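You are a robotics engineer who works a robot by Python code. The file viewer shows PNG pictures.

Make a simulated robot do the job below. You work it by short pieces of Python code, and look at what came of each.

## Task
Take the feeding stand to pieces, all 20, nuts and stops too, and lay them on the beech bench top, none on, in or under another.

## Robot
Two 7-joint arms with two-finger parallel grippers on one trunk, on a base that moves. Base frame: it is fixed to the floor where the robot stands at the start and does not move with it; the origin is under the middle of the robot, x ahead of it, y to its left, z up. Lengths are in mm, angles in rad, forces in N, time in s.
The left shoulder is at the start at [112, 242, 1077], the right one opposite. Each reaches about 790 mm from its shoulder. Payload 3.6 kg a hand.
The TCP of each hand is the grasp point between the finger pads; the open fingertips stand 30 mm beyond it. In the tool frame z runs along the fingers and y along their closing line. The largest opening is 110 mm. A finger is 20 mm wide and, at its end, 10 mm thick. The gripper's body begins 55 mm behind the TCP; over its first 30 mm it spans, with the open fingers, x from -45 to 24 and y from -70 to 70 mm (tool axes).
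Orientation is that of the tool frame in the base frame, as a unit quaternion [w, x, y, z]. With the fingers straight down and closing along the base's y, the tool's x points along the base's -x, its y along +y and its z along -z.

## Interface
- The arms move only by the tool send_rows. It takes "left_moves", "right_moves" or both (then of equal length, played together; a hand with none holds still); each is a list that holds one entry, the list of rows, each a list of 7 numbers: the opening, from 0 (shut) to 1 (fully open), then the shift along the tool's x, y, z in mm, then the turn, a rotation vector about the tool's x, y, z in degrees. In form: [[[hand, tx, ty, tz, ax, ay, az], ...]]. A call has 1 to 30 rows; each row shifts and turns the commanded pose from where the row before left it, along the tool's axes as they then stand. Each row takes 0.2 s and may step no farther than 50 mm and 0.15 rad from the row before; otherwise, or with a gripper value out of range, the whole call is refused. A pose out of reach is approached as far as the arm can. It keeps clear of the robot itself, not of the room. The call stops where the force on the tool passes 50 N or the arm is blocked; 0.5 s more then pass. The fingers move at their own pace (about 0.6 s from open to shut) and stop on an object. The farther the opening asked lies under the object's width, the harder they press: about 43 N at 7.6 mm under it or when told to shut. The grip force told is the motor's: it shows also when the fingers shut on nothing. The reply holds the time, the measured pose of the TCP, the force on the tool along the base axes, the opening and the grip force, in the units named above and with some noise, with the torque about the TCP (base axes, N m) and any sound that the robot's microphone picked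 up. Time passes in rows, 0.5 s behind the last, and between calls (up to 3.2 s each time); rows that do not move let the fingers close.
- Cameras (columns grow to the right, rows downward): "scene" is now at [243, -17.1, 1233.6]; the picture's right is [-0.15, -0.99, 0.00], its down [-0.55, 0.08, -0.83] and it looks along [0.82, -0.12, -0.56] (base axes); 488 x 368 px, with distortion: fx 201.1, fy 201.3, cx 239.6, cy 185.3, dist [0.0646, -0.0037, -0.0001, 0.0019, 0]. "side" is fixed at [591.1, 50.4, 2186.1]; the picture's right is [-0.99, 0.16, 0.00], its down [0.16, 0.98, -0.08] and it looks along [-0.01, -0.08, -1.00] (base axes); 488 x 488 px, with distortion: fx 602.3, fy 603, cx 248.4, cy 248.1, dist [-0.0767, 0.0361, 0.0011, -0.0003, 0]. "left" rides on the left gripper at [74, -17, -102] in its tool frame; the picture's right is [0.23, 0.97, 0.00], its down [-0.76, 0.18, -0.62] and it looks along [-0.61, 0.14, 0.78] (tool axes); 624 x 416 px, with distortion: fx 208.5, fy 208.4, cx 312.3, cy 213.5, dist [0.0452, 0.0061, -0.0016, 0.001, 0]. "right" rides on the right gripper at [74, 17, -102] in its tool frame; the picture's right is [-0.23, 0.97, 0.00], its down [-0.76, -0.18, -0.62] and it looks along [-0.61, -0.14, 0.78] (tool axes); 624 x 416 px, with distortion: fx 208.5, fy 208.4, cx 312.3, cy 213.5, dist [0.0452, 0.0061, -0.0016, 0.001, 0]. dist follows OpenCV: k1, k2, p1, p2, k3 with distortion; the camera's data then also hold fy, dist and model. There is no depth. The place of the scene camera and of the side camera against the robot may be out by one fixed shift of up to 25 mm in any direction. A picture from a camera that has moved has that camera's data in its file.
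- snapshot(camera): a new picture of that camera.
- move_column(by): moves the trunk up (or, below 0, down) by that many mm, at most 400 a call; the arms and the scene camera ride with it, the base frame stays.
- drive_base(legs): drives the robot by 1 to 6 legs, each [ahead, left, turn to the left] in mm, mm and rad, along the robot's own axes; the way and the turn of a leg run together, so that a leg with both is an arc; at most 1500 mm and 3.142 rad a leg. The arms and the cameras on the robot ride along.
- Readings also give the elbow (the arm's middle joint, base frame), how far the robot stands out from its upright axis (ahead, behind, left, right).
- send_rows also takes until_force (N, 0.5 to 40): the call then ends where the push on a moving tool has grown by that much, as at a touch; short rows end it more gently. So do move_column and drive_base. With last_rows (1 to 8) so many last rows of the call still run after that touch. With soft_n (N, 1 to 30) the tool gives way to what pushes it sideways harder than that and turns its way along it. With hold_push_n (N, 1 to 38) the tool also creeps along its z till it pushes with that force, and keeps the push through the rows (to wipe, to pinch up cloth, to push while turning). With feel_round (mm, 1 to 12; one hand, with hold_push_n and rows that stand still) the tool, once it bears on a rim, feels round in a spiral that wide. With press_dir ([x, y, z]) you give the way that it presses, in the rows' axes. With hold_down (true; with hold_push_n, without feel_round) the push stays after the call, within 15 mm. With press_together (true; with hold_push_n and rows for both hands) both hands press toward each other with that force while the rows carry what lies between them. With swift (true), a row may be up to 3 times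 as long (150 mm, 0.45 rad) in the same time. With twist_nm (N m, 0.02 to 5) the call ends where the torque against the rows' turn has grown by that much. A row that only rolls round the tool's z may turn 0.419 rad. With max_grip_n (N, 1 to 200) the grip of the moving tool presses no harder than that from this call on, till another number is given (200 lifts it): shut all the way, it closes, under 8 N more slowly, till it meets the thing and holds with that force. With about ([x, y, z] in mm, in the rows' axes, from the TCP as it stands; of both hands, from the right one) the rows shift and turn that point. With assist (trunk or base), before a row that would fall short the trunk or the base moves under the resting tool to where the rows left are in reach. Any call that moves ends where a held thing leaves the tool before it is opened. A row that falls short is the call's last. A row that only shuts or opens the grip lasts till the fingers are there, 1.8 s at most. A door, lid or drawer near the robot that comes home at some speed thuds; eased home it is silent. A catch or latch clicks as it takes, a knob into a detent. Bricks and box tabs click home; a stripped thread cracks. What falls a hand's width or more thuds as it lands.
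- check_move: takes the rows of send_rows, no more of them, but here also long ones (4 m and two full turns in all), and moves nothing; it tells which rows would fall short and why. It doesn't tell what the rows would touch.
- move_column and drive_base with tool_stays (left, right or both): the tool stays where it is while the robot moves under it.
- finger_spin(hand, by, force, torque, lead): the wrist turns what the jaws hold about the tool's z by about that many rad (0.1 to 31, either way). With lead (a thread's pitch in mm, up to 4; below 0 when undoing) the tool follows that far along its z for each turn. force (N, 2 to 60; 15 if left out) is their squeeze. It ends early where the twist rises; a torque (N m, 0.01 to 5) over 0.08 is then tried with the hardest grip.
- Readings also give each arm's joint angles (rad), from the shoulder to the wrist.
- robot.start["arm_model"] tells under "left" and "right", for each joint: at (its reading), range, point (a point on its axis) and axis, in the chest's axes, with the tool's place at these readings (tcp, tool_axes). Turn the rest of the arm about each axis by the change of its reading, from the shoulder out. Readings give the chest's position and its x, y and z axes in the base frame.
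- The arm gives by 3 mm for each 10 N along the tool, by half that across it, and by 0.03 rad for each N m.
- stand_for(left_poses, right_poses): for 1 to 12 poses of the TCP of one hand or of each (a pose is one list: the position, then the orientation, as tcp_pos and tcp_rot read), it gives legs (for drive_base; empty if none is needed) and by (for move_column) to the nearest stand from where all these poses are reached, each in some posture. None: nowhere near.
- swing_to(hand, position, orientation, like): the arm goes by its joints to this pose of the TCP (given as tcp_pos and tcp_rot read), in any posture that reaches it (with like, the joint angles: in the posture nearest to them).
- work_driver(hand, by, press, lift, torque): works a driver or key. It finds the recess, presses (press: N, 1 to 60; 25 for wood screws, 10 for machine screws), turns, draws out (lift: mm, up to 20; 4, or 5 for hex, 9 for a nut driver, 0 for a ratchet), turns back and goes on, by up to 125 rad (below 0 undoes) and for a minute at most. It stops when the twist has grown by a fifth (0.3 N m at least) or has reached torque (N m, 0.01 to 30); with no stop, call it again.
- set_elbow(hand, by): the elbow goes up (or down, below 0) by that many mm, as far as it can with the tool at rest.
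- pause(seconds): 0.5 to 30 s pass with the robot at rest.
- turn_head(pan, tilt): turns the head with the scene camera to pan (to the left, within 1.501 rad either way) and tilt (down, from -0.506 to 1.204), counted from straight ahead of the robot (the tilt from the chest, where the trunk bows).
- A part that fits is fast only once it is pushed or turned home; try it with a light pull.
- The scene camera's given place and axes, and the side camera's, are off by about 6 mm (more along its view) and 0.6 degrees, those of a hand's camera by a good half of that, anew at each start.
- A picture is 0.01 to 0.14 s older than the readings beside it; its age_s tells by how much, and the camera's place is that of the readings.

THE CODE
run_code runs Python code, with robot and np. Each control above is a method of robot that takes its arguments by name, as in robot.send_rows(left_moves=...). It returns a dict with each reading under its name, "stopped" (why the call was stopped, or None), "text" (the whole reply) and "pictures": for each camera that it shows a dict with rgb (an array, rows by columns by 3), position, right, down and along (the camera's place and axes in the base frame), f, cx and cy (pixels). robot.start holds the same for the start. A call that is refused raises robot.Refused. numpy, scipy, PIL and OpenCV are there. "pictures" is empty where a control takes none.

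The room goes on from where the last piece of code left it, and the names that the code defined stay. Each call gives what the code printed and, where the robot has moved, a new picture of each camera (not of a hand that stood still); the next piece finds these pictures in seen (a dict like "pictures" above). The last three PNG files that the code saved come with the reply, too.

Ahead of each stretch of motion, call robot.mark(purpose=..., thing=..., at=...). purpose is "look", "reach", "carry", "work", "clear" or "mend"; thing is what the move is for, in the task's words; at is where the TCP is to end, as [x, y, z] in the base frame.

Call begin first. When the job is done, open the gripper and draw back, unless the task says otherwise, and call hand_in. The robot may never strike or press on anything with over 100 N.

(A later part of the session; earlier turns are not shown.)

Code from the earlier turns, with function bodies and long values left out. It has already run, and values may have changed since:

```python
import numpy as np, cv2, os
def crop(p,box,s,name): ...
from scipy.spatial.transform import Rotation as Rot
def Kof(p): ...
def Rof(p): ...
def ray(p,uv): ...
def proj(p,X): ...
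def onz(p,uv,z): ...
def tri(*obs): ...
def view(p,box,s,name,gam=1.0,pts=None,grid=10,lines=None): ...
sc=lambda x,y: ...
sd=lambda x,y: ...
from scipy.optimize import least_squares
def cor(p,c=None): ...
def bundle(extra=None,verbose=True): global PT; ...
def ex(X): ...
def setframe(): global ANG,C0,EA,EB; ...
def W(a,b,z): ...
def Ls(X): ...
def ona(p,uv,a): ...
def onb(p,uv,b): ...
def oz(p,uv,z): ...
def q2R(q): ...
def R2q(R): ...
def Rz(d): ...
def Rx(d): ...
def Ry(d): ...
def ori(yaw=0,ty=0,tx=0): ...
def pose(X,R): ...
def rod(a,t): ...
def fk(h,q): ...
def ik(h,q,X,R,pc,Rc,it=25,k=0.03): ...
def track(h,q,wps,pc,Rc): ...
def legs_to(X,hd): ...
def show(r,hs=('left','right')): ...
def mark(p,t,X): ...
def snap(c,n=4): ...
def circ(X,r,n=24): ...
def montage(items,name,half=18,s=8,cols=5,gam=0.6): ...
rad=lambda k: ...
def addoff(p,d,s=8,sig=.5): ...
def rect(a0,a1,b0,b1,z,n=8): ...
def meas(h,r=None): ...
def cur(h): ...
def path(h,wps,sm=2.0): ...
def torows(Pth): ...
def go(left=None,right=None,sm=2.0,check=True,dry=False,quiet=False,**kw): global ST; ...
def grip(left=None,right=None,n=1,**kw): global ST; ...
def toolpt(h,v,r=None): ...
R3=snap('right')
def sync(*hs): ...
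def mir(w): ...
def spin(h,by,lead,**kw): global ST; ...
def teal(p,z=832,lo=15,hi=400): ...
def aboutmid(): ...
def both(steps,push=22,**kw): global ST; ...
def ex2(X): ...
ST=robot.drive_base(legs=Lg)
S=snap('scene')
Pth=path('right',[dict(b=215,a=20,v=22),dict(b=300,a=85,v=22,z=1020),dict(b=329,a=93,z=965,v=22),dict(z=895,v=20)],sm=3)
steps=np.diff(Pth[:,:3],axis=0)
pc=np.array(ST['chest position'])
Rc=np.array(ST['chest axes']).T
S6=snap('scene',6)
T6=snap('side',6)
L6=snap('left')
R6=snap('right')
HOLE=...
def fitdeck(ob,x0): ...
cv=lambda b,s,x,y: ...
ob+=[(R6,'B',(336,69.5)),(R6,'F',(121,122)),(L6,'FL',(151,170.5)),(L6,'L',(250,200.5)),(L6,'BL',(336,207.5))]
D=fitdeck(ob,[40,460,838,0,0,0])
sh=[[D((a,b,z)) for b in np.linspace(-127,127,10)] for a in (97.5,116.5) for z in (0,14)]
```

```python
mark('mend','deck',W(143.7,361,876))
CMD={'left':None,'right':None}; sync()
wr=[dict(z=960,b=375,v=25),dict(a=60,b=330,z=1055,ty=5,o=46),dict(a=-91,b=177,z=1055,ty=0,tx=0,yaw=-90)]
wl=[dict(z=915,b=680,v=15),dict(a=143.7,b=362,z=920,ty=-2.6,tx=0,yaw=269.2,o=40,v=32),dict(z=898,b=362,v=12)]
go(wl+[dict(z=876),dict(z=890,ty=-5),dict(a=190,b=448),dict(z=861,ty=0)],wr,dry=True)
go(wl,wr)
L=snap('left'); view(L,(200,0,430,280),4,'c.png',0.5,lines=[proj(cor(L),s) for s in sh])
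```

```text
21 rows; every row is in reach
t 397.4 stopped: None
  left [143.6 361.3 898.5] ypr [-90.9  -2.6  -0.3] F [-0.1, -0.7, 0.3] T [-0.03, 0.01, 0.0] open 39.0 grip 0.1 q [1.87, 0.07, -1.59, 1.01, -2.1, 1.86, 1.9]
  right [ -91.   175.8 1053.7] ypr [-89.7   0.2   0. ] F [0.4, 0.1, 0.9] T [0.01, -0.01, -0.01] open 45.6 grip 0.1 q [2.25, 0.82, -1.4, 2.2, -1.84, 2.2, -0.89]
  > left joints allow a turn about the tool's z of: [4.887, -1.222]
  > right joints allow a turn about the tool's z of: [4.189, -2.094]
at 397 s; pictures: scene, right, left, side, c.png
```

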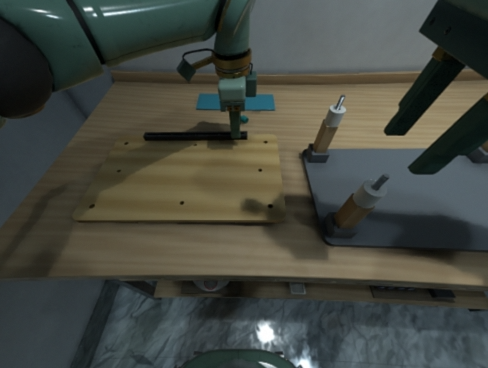

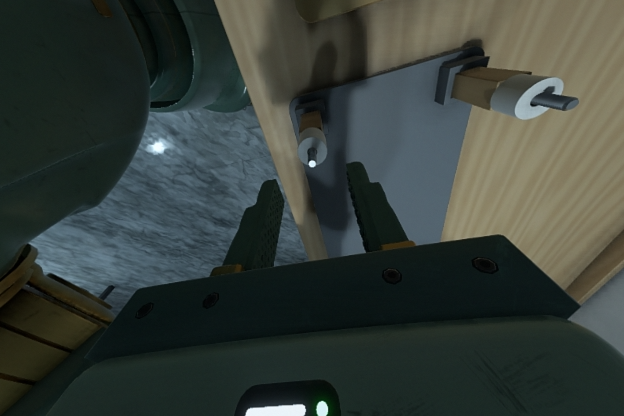

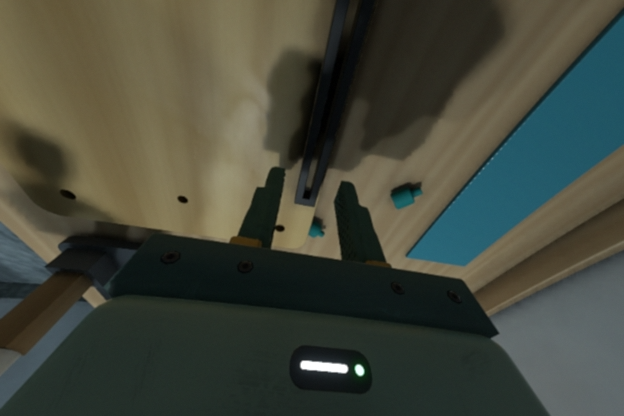

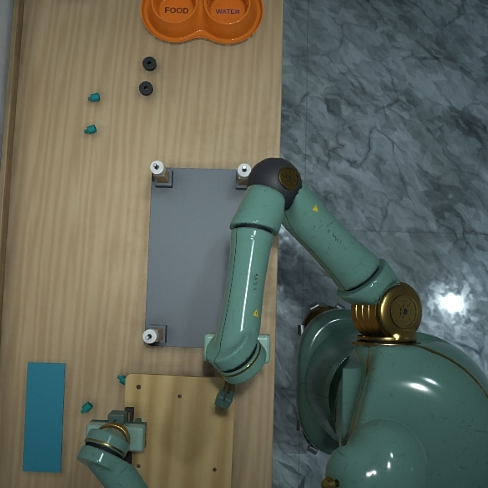

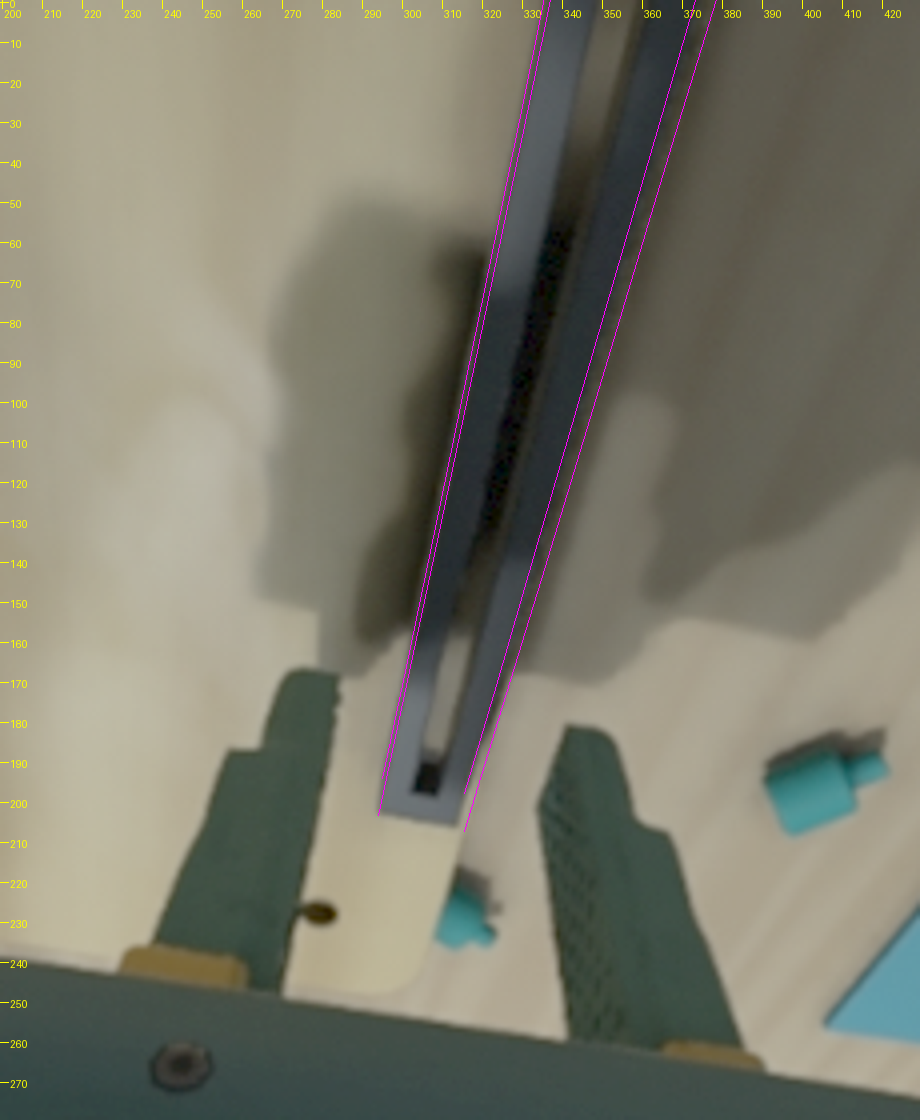

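```python
sync('left')
st=go(left=[dict(a=143,z=875.5,v=5)],sm=0.5,until_force=3)
grip(left=0,max_grip_n=200)
sync('left')
st=go(left=[dict(z=891,ty=-5.4,db=2.5,v=4)],sm=1,until_force=12)
S=snap('scene'); view(S,(60,80,400,260),4.5,'a.png',0.55); view(snap('left'),(100,100,430,280),4,'c.png',0.5)
```

```text
t 399.0 stopped: None
  left [143.1 361.9 874.1] ypr [-90.9  -2.6  -0.3] F [-0.6, -0.2, -0.6] T [0.02, 0.05, 0.01] open 39.0 grip 0.1 q [1.83, 0.07, -1.59, 1.01, -2.11, 1.82, 1.92]
  > left joints allow a turn about the tool's z of: [4.887, -1.396]
t 399.6 stopped: None
  left [142.7 361.7 874.3] ypr [-91.1  -2.6  -0.3] F [0.3, -0.2, 0.1] T [0.02, -0.05, -0.01] open 17.7 grip 43.1 q [1.83, 0.07, -1.59, 1.02, -2.11, 1.82, 1.92]
  > left_mean force: [0.17, -0.02, -0.28]
  > right_mean force: [0.31, 0.14, -0.17]
  > left joints allow a turn about the tool's z of: [4.887, -1.396]
t 401.1 stopped: None
  left [142.4 363.6 889.5] ypr [-91.1  -5.3  -0.3] F [0.0, -0.5, -4.3] T [-0.02, -0.21, -0.08] open 17.8 grip 43.2 q [1.84, 0.1, -1.56, 1.05, -2.09, 1.82, 1.92]
  > left joints allow a turn about the tool's z of: [4.887, -1.396]
at 401 s; pictures: scene, left, side, a.png, c.png
```

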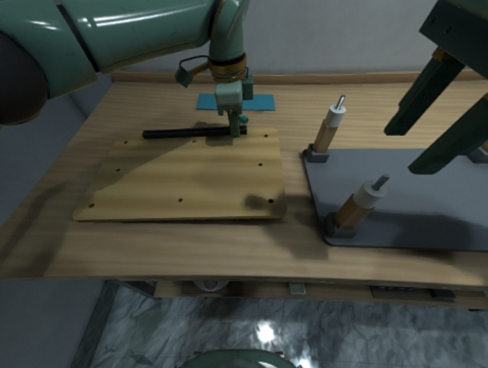

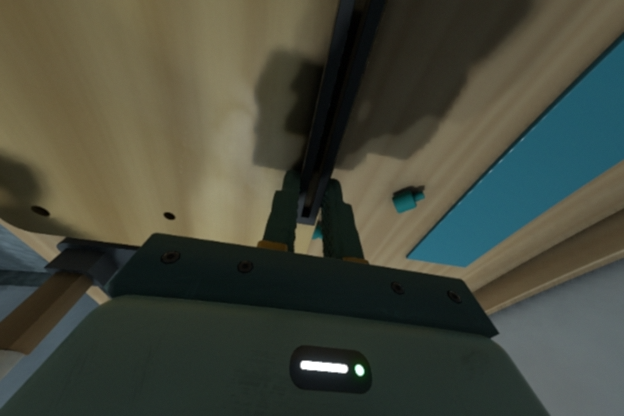

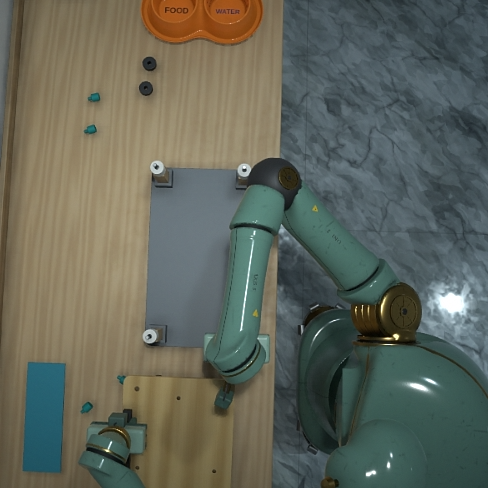

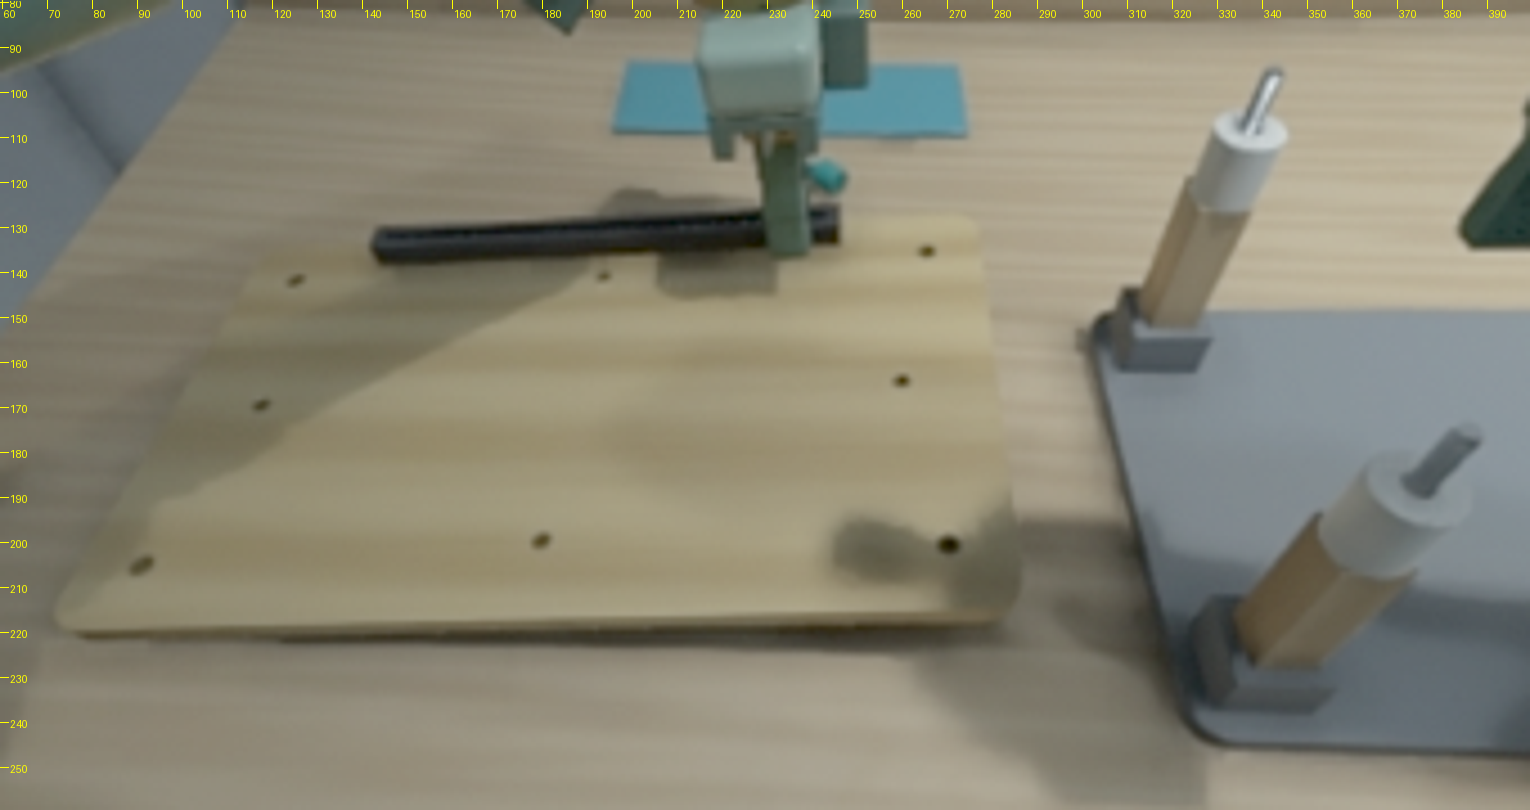

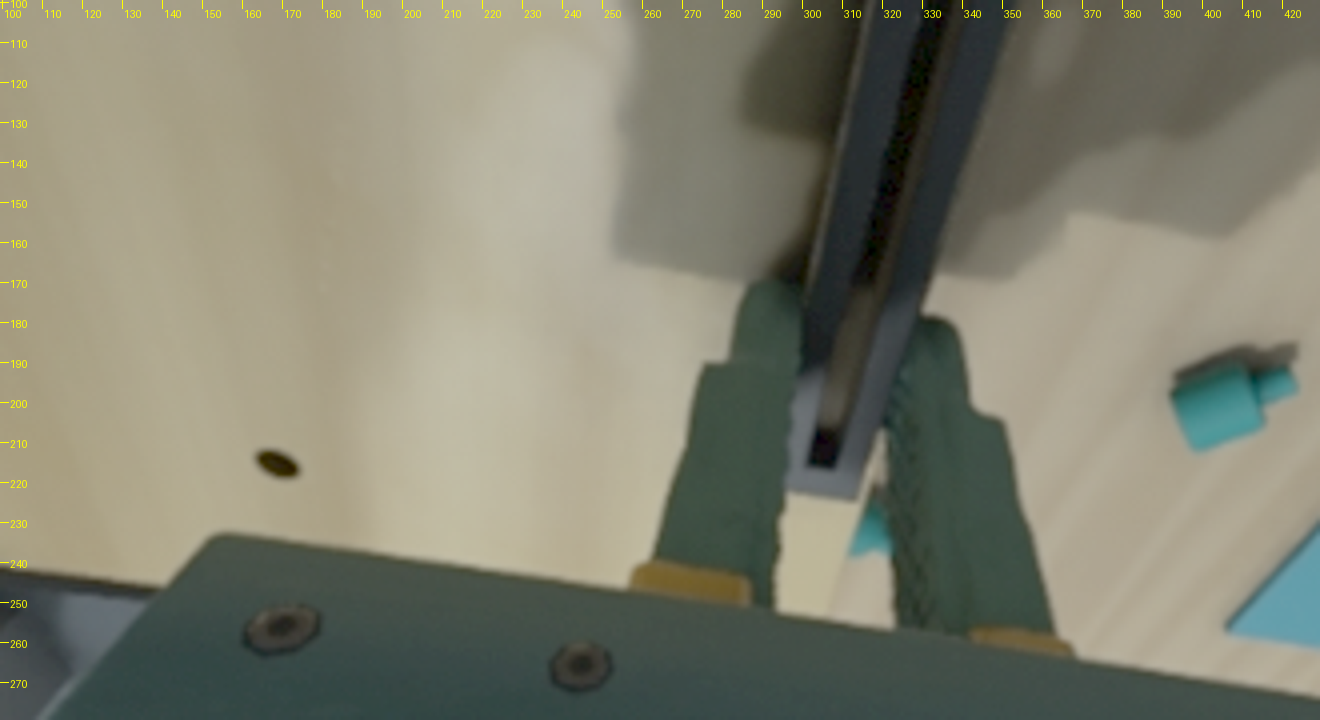

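```python
mark('mend','deck',W(187,450,860))
st=go(left=[dict(da=45,db=88,v=10)],sm=2)
S=snap('scene'); view(S,(40,80,380,260),4.5,'a.png',0.55); T=snap('side'); view(T,(70,310,270,488),5,'b.png',0.7)
```

```text
t 404.7 stopped: None
  left [187.1 451.1 892.1] ypr [-91.1  -5.3   0. ] F [1.2, 0.2, -3.7] T [0.0, -0.16, -0.04] open 17.8 grip 43.7 q [1.86, 0.21, -1.59, 0.91, -2.05, 1.83, 1.66]
  > left joints allow a turn about the tool's z of: [4.712, -1.396]
at 405 s; pictures: scene, left, side, a.png, b.png
```

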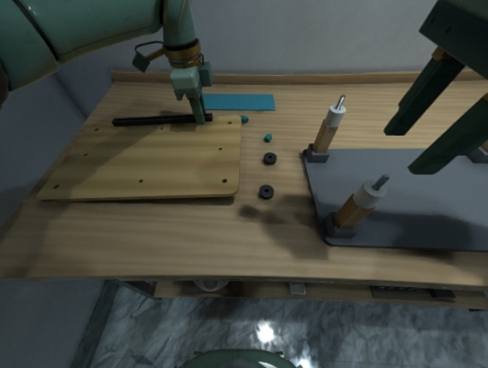

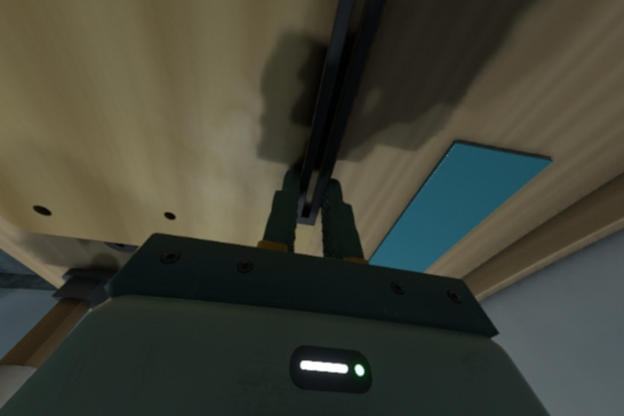

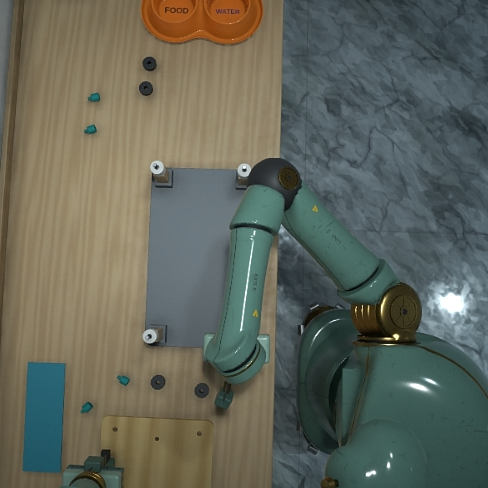

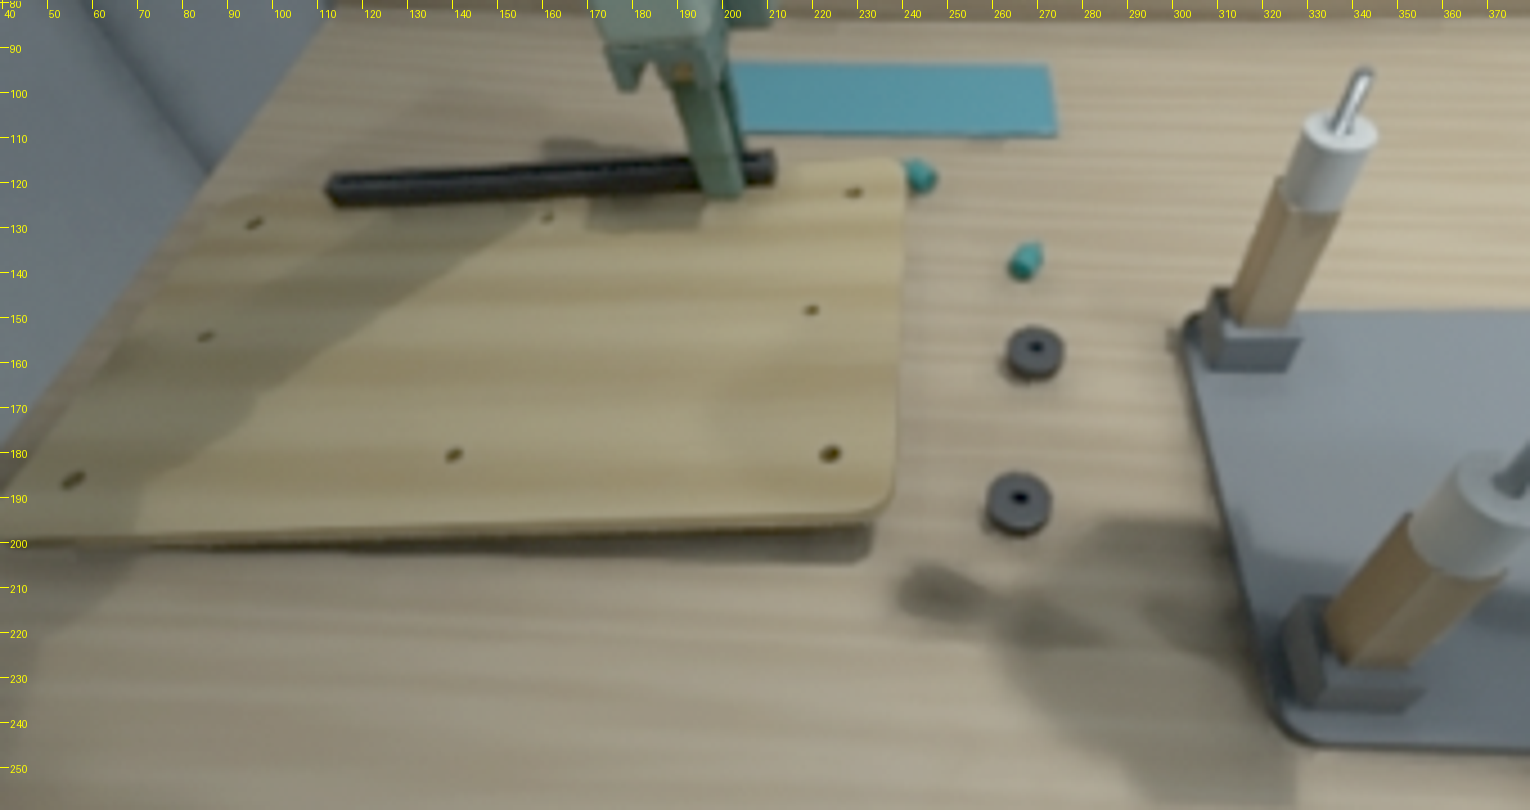

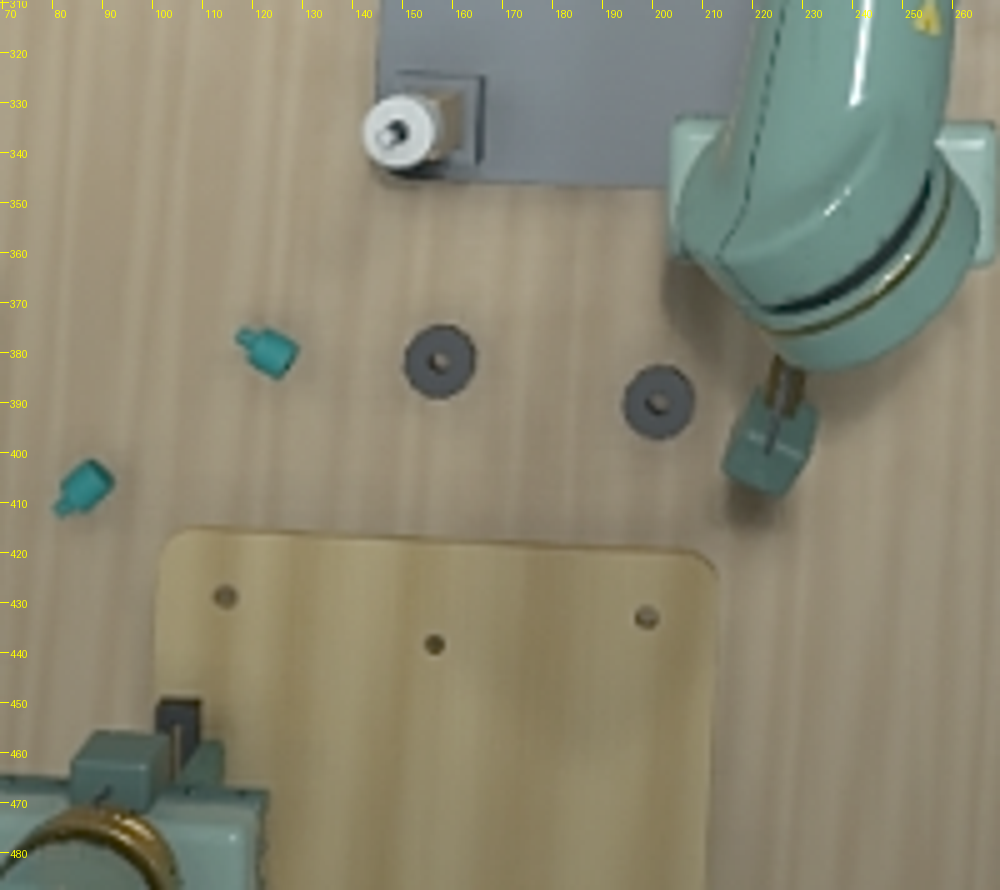

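```python
sync('left')
st=go(left=[dict(z=863,ty=-0.5,db=-4.5,v=5),dict(z=854,ty=0,v=2.5)],sm=1,until_force=6); assert st
mark('clear','deck',W(-90,521,1055))
go(left=[dict(o=40,t=2.5),dict(z=900,v=18),dict(a=60,b=490,z=1030,yaw=225,tx=0,ty=0,o=46),dict(a=-90,b=521,z=1055,yaw=180)])
S7=snap('scene'); view(S7,(0,60,340,290),4,'a.png',0.55)
mark('reach','collar',W(-91,173,970))
ST=robot.drive_base(legs=legs_to(W(-478,0,0),ST['robot x, y, heading'][2])); CMD={'left':None,'right':None}; show(ST)
print(ST['robot x, y, heading'],Ls(list(ST['robot x, y, heading'][:2])+[0]))
L8=snap('left');R8=snap('right');S8=snap('scene')
COL={k:PT['nut'+k]*[1,1,0]+[0,0,959] for k in ('FL','BL','FR','BR')}
montage([(L8,k,COL[k],14) for k in ('FL','BL')]+[(R8,k,COL[k],14) for k in ('FR','BR')]+[(S8,k,COL[k],14) for k in COL],'b.png',half=32,s=6,cols=4)
```

```text
t 407.3 stopped: stopped in row 10 (left hand): the force on the tool changed by as much as was asked; the commanded pose now lies on the row's line, as far along as the tool got
  left [187.4 447.3 860.9] ypr [-90.8  -0.    0.2] F [-0.4, -0.3, -2.7] T [0.2, -0.17, 0.11] open 17.8 grip 43.2 q [1.82, 0.14, -1.65, 0.84, -2.09, 1.82, 1.68]
  > left joints allow a turn about the tool's z of: [4.712, -1.396]
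  > stopped in row 10 (left hand): the force on the tool changed by as much as was asked; the commanded pose now lies on the row's line, as far along as the tool got
t 412.1 stopped: None
  left [ -89.9  520.9 1054. ] ypr [-179.9    0.2   -0.2] F [0.3, 0.1, 0.5] T [-0.01, 0.0, 0.02] open 45.9 grip 0.0 q [2.34, 0.81, -1.52, 2.18, -1.76, 2.1, 0.7]
  > left joints allow a turn about the tool's z of: [3.665, -2.618]
t 414.5 stopped: None
  left [ -89.8  181.  1052.5] ypr [-179.9    0.2   -0.2] F [0.1, 0.1, -0.4] T [-0.01, 0.01, 0.02] open 45.9 grip 0.0 q [2.34, 0.81, -1.52, 2.18, -1.76, 2.1, 0.7]
  right [ -92.  -164.6 1053.8] ypr [-89.7   0.2   0. ] F [0.5, -1.2, 0.2] T [0.0, -0.01, 0.01] open 45.6 grip 0.1 q [2.25, 0.82, -1.4, 2.2, -1.84, 2.2, -0.89]
[205.1, 33.4, -0.177] [-475.6    5.2    0. ]
at 415 s; pictures: scene, right, left, side, a.png, b.png
```

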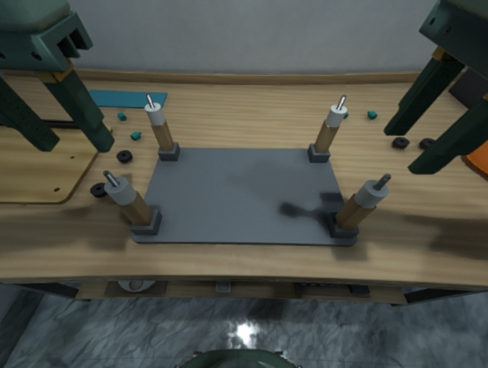

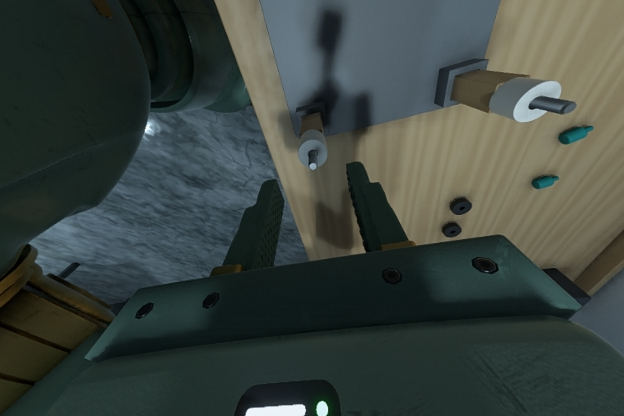

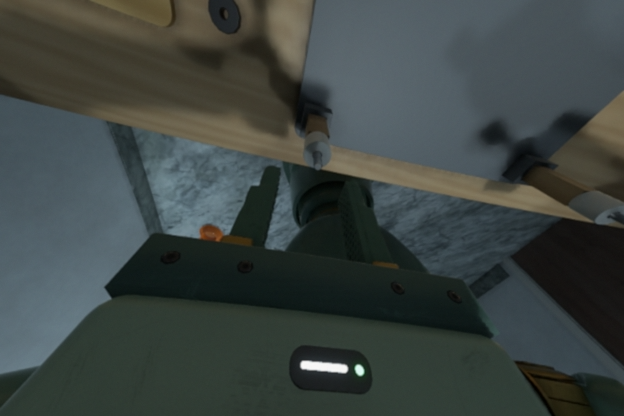

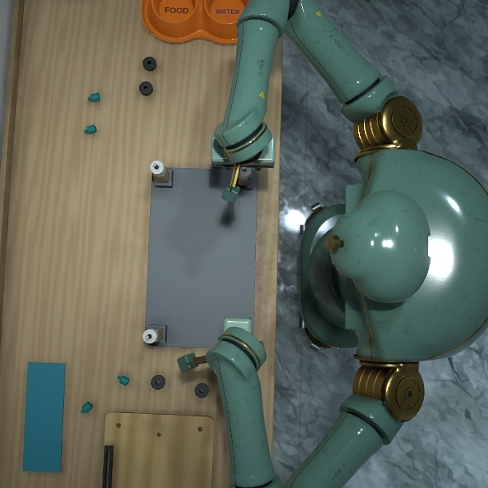

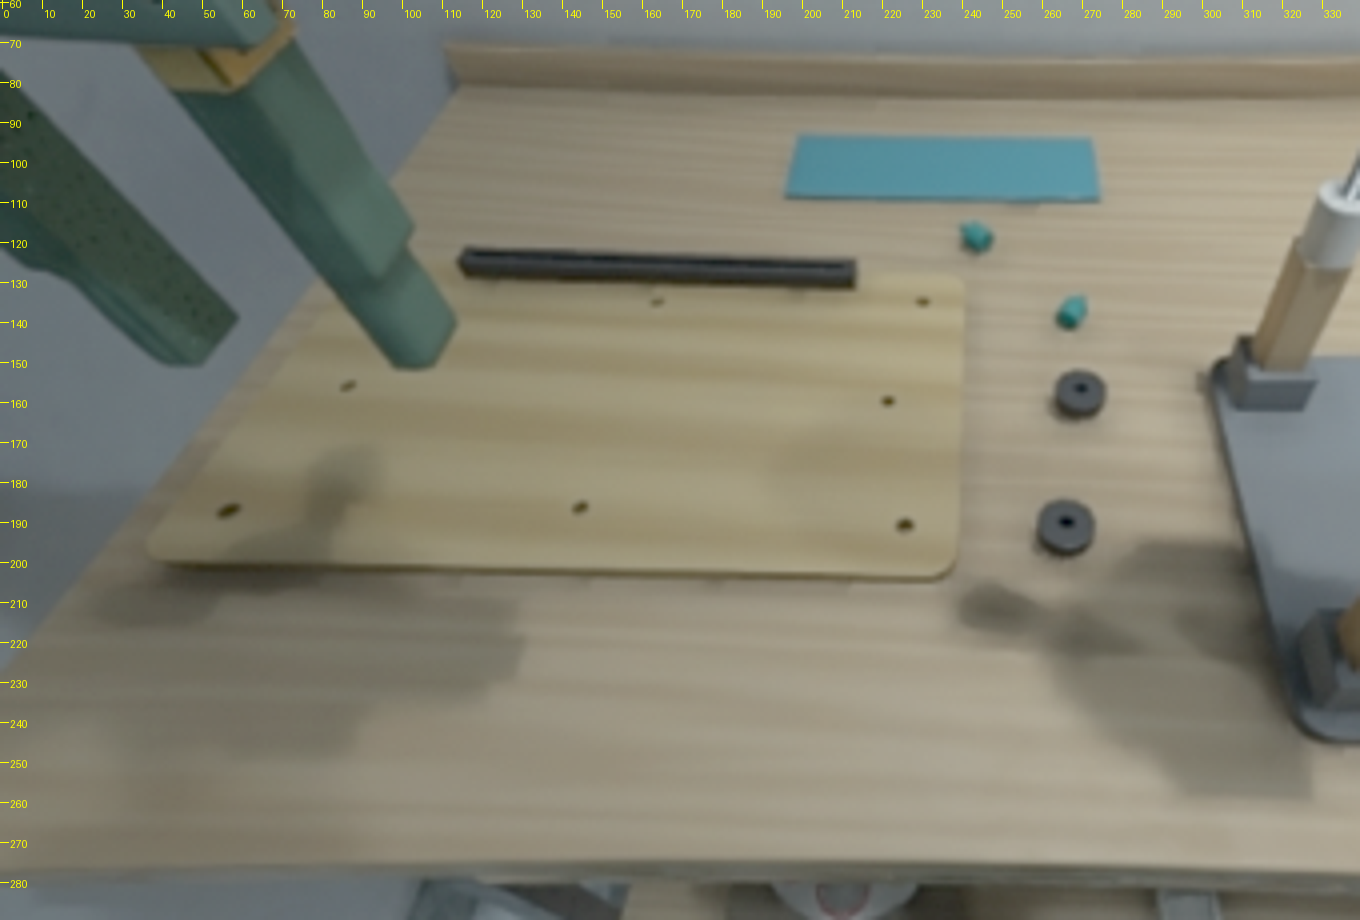

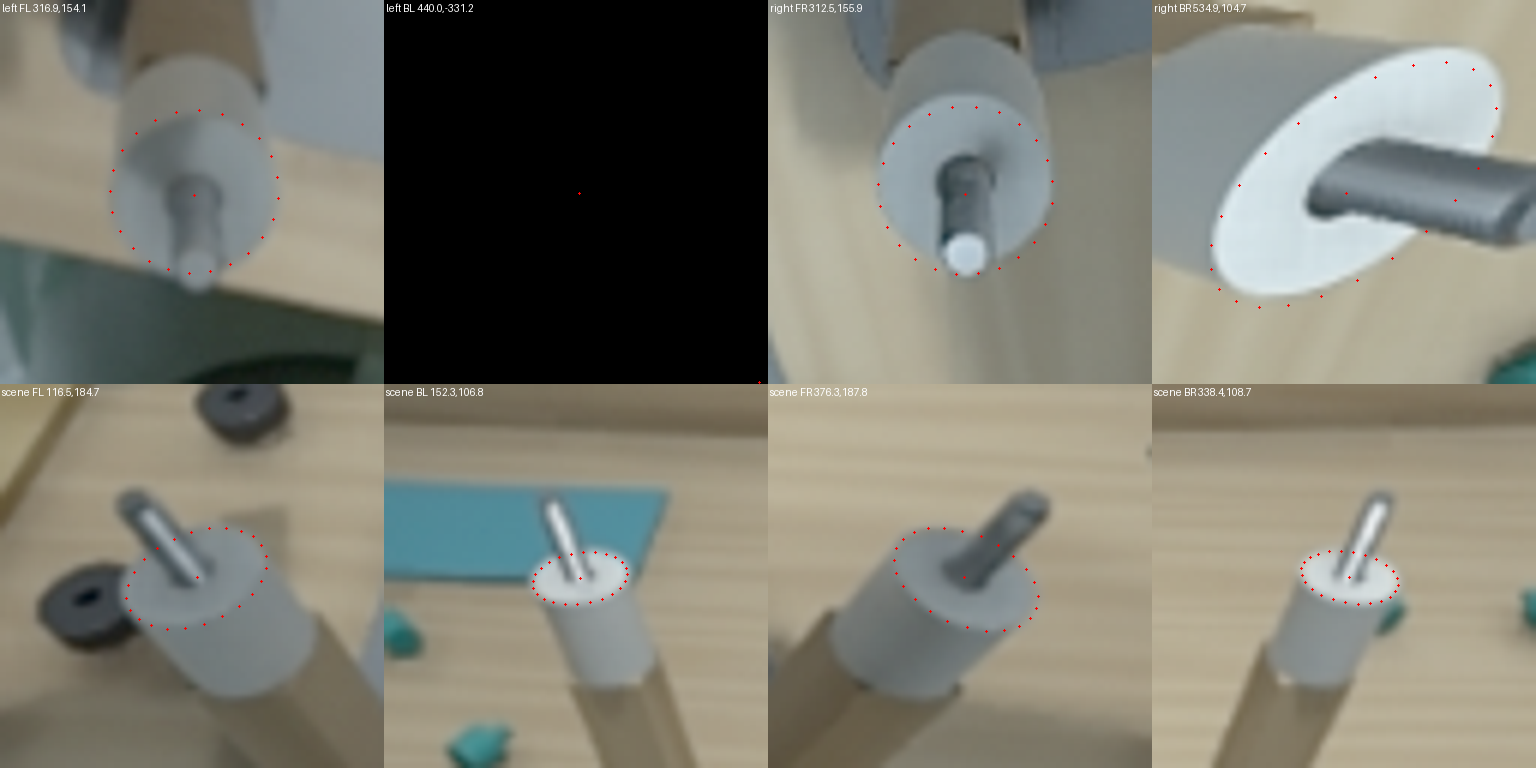

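```python
print('collar foot',ona(S8,(336.3,126.5),88-14),ona(S8,(156.5,124.7),88-14))
sync()
go([dict(a=-92,b=173,z=1025,yaw=180,tx=0,ty=0,v=16),dict(z=971,v=16)],[dict(a=-92,b=-170.7,z=1025,yaw=-90,tx=0,ty=0,v=16),dict(z=971,v=16)],sm=1.5)
grip(0,0,max_grip_n=22)
mark('work','collar',W(-92,173,1036))
st=go([dict(z=1036,v=5)],[dict(z=1036,v=5)],sm=0.5,until_force=12)
```

```text
collar foot [  74.  -176.2  931.1] [ 74.  170.6 931.1]
t 416.4 stopped: None
  left [-92.9 171.6 971.5] ypr [-180.     0.2   -0.2] F [-0.4, 0.0, 0.5] T [0.01, 0.01, -0.01] open 45.9 grip 0.1 q [2.15, 0.82, -1.58, 2.31, -1.89, 1.93, 0.87]
  right [ -90.9 -169.6  969.1] ypr [-89.7   0.2   0. ] F [0.3, -0.5, -0.6] T [0.01, 0.02, 0.0] open 45.6 grip 0.1 q [2.06, 0.88, -1.48, 2.34, -1.96, 2.04, -0.77]
  > left joints allow a turn about the tool's z of: [3.84, -2.618]
  > right joints allow a turn about the tool's z of: [4.189, -2.269]
t 417.5 stopped: None
  left [-92.9 171.7 971.5] ypr [-180.     0.    -0.2] F [-0.3, -0.3, 0.5] T [0.01, 0.01, -0.03] open 27.1 grip 19.6 q [2.15, 0.82, -1.58, 2.31, -1.89, 1.93, 0.87]
  right [ -90.6 -169.8  969.2] ypr [-90.1   0.1   0.2] F [-0.7, 0.3, 1.5] T [-0.03, 0.03, 0.0] open 27.1 grip 19.4 q [2.05, 0.88, -1.48, 2.33, -1.96, 2.04, -0.77]
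  > left_mean force: [-0.07, -0.03, 0.18]
  > right_mean force: [-0.27, 0.14, 0.29]
  > left joints allow a turn about the tool's z of: [3.84, -2.618]
  > right joints allow a turn about the tool's z of: [4.189, -2.269]
t 420.8 stopped: None
  left [ -92.6  171.2 1036.9] ypr [-180.     0.    -0.2] F [1.1, -0.1, -0.2] T [-0.02, -0.01, -0.01] open 27.1 grip 20.0 q [2.29, 0.79, -1.5, 2.21, -1.78, 2.07, 0.76]
  right [ -92.  -171.4 1035.2] ypr [-90.1   0.2   0.1] F [0.1, 0.8, -0.4] T [0.0, -0.04, 0.0] open 27.1 grip 19.3 q [2.21, 0.86, -1.41, 2.24, -1.86, 2.17, -0.87]
  > left joints allow a turn about the tool's z of: [3.665, -2.269]
  > right joints allow a turn about the tool's z of: [4.189, -2.094]
at 421 s; pictures: scene, right, left, side
```

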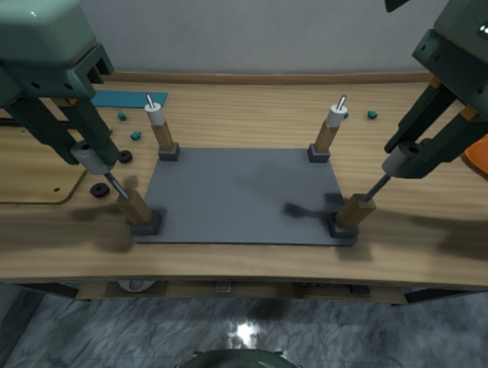

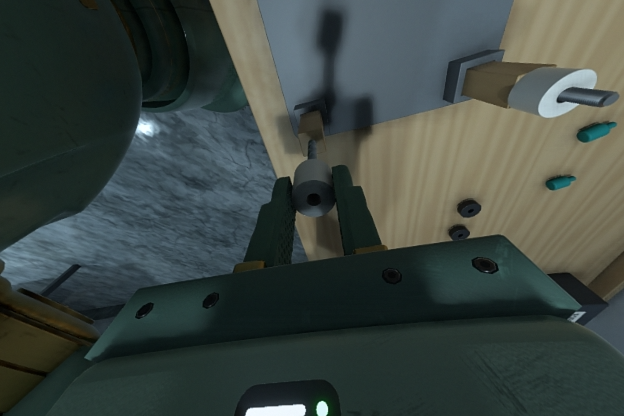

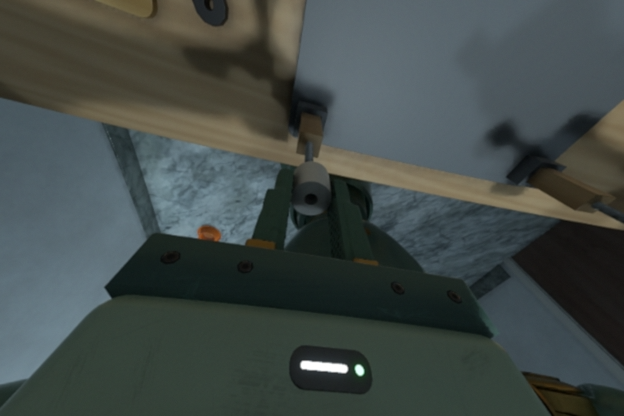

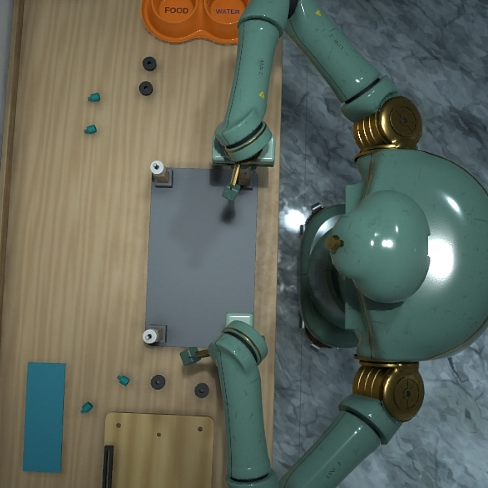

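```python
mark('carry','collar',W(-95,565,861))
sync()
go([dict(z=1046,b=195,v=20),dict(a=-95,b=420,z=990,yaw=150,tx=0,ty=0),dict(b=560,z=900,yaw=130),dict(b=565,z=871,v=15)],
   [dict(z=1046,b=-195,v=20),dict(a=-20,b=-340,z=1000,yaw=-90,tx=0,ty=0,v=32),dict(a=58,b=-425,z=898,v=32),dict(a=60,b=-428,z=869,v=15)])
st=go(left=[dict(z=850,v=3)],sm=0.5,until_force=2.5); assert st
st=go(right=[dict(z=850,v=3)],sm=0.5,until_force=2.5); assert st
mark('clear','collar',W(-95,565,905))
go([dict(o=44,t=2)],[dict(o=44,t=2)],sm=0,check=False,quiet=True)
mark('reach','collar',W(88,173,971))
sync()
go([dict(z=905,v=18),dict(a=40,b=270,z=1045,yaw=100,tx=0,ty=0),dict(a=88,b=173.3,z=1048,yaw=90),dict(z=1022,v=14)],
   [dict(z=905,v=18),dict(a=80,b=-290,z=1045,yaw=-90,tx=0,ty=0,v=28),dict(a=88,b=-171.3,z=1048,v=28),dict(z=1022,v=14)])
L=snap('left');R=snap('right'); montage([(L,'BL',COL['BL'],14),(R,'BR',COL['BR'],14)],'b.png',half=50,s=6)
```

```text
t 424.3 stopped: None
  left [-93.8 566.  870.6] ypr [130.1   0.1  -0.2] F [-0.1, 0.1, 0.3] T [0.02, -0.01, 0.01] open 27.1 grip 19.6 q [2.33, 1.73, -2.04, 1.81, -2.28, 1.97, -1.44]
  right [  61.7 -428.9  867.9] ypr [-90.    0.   -0.2] F [-0.8, 1.4, -0.3] T [-0.03, 0.03, -0.01] open 27.1 grip 19.6 q [1.95, 1.19, -1.77, 1.58, -2.08, 1.77, -1.72]
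  > left joints allow a turn about the tool's z of: [1.571, -4.538]
  > right joints allow a turn about the tool's z of: [4.887, -1.222]
t 425.9 stopped: stopped in row 5 (left hand): the force on the tool changed by as much as was asked; the commanded pose now lies on the row's line, as far along as the tool got
  left [-94.7 564.7 862.1] ypr [130.1   0.1  -0.2] F [0.3, 0.4, 2.2] T [-0.07, 0.0, -0.06] open 27.1 grip 19.7 q [2.31, 1.74, -2.05, 1.81, -2.27, 1.93, -1.42]
  > left joints allow a turn about the tool's z of: [1.571, -4.538]
  > stopped in row 5 (left hand): the force on the tool changed by as much as was asked; the commanded pose now lies on the row's line, as far along as the tool got
t 427.3 stopped: stopped in row 4 (right hand): the force on the tool changed by as much as was asked; the commanded pose now lies on the row's line, as far along as the tool got
  right [  61.8 -428.8  860.5] ypr [-90.    0.   -0.2] F [1.1, 0.7, -0.3] T [-0.03, 0.01, 0.04] open 27.1 grip 19.3 q [1.93, 1.19, -1.77, 1.58, -2.08, 1.75, -1.72]
  > right joints allow a turn about the tool's z of: [4.887, -1.222]
  > stopped in row 4 (right hand): the force on the tool changed by as much as was asked; the commanded pose now lies on the row's line, as far along as the tool got
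t 432.2 stopped: None
  left [  87.4  174.1 1020.8] ypr [90.1  0.2 -0.1] F [-0.2, -0.9, 0.4] T [0.02, 0.01, 0.0] open 44.2 grip 0.1 q [2.22, 0.55, -1.71, 1.5, -1.93, 2.04, -1.32]
  right [  86.5 -170.9 1022.3] ypr [-90.    0.   -0.2] F [0.7, 0.0, -0.3] T [0.04, 0.03, -0.01] open 44.2 grip 0.0 q [2.16, 0.61, -1.61, 1.54, -2.05, 2.14, -1.35]
  > left joints allow a turn about the tool's z of: [1.745, -4.712]
  > right joints allow a turn about the tool's z of: [4.712, -1.745]
at 432 s; pictures: scene, right, left, side, b.png
```

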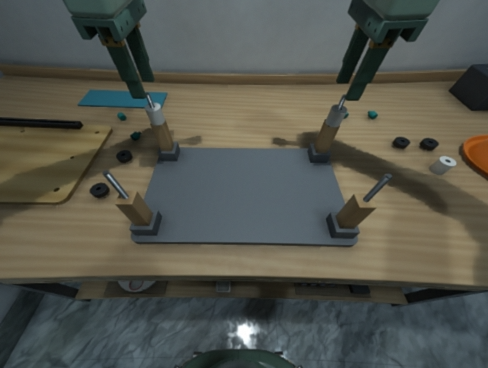

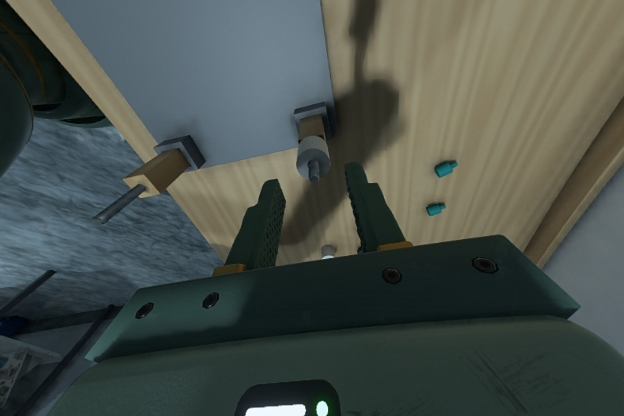

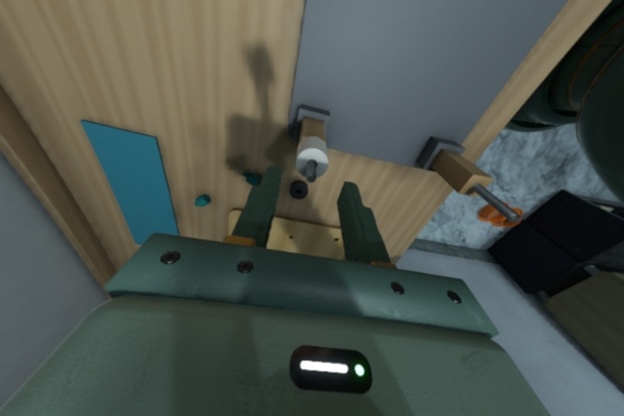

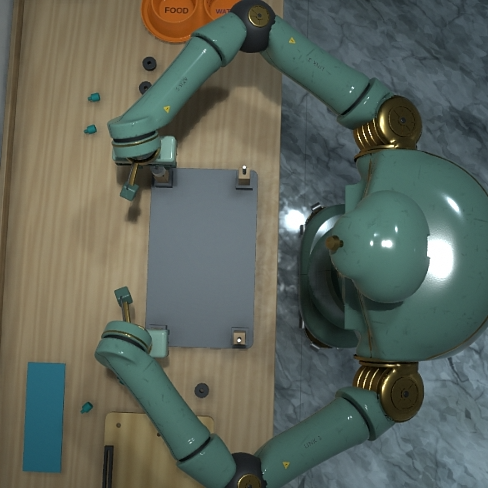

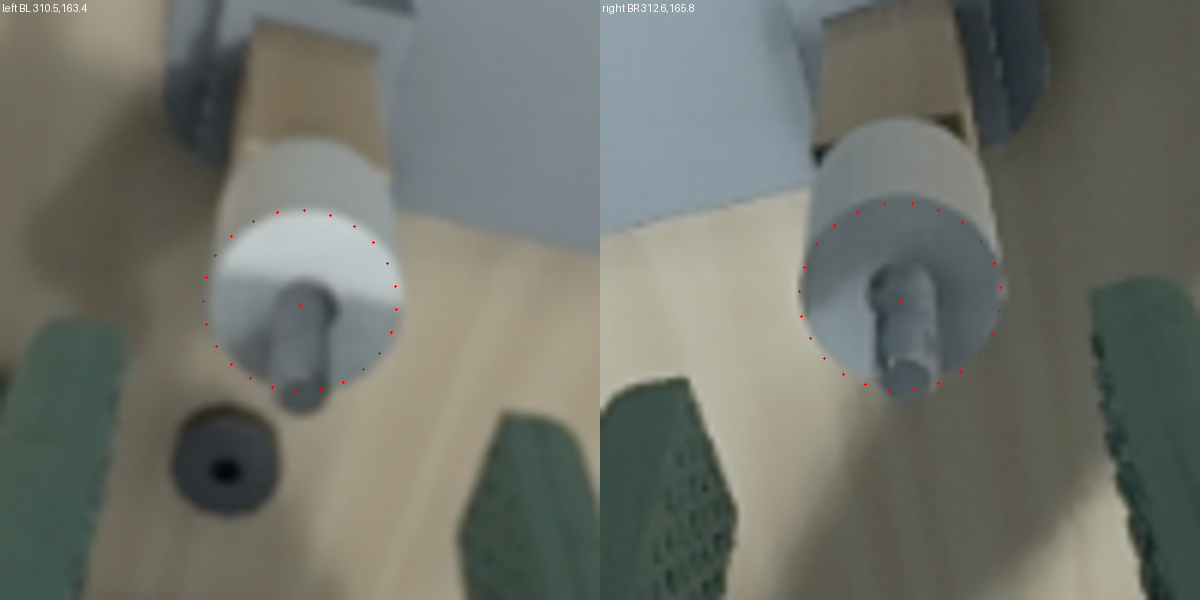

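```python
sync()
go([dict(a=88.3,b=172.8,z=971,v=16)],[dict(a=88.8,b=-171.5,z=971,v=16)],sm=1.5)
grip(0,0,max_grip_n=22)
assert 24<ST['left_opening']<30 and 24<ST['right_opening']<30
mark('work','collar',W(88,173,1036))
st=go([dict(z=1036,v=5)],[dict(z=1036,v=5)],sm=0.5,until_force=12); assert not st
assert abs(ST['left_contact_force'][2])<2.5 and abs(ST['right_contact_force'][2])<2.5
S=snap('scene'); view(S,(90,40,400,250),4,'a.png',0.6)
```

```text
t 433.6 stopped: None
  left [ 88.  170.6 970.9] ypr [90.2  0.2 -0.1] F [-0.1, 0.7, -0.9] T [0.0, -0.03, 0.02] open 44.2 grip 0.1 q [2.12, 0.56, -1.71, 1.56, -1.96, 1.94, -1.23]
  right [  88.5 -173.   971.7] ypr [-90.    0.1  -0.2] F [0.2, -0.1, 0.5] T [0.01, 0.04, 0.01] open 44.2 grip 0.1 q [2.05, 0.64, -1.61, 1.6, -2.08, 2.04, -1.28]
  > left joints allow a turn about the tool's z of: [1.745, -4.712]
  > right joints allow a turn about the tool's z of: [4.712, -1.745]
t 435.4 stopped: None
  left [ 86.8 172.  972. ] ypr [90.2  0.2  0.1] F [-0.5, -0.3, -0.1] T [0.03, 0.01, 0.0] open 27.0 grip 20.8 q [2.12, 0.57, -1.7, 1.57, -1.96, 1.94, -1.22]
  right [  88.5 -172.9  971.7] ypr [-90.   0.  -0.] F [-0.9, 0.4, 2.0] T [-0.01, 0.0, 0.02] open 27.1 grip 20.3 q [2.05, 0.64, -1.61, 1.59, -2.07, 2.04, -1.28]
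  > left_mean force: [-0.14, -0.07, 0.09]
  > right_mean force: [0.0, 0.11, 0.47]
  > left joints allow a turn about the tool's z of: [1.745, -4.712]
  > right joints allow a turn about the tool's z of: [4.712, -1.745]
t 438.6 stopped: None
  left [  84.8  170.6 1037. ] ypr [90.   0.2  0.1] F [0.8, 0.1, 0.0] T [-0.01, -0.01, 0.02] open 27.0 grip 20.7 q [2.25, 0.53, -1.71, 1.48, -1.92, 2.06, -1.33]
  right [  89.1 -171.1 1037.5] ypr [-89.9   0.   -0.2] F [0.6, 0.3, 0.0] T [-0.01, -0.02, 0.02] open 27.2 grip 20.2 q [2.2, 0.6, -1.63, 1.51, -2.03, 2.15, -1.39]
  > left joints allow a turn about the tool's z of: [1.571, -4.712]
  > right joints allow a turn about the tool's z of: [4.712, -1.571]
at 439 s; pictures: scene, right, left, side, a.png
```

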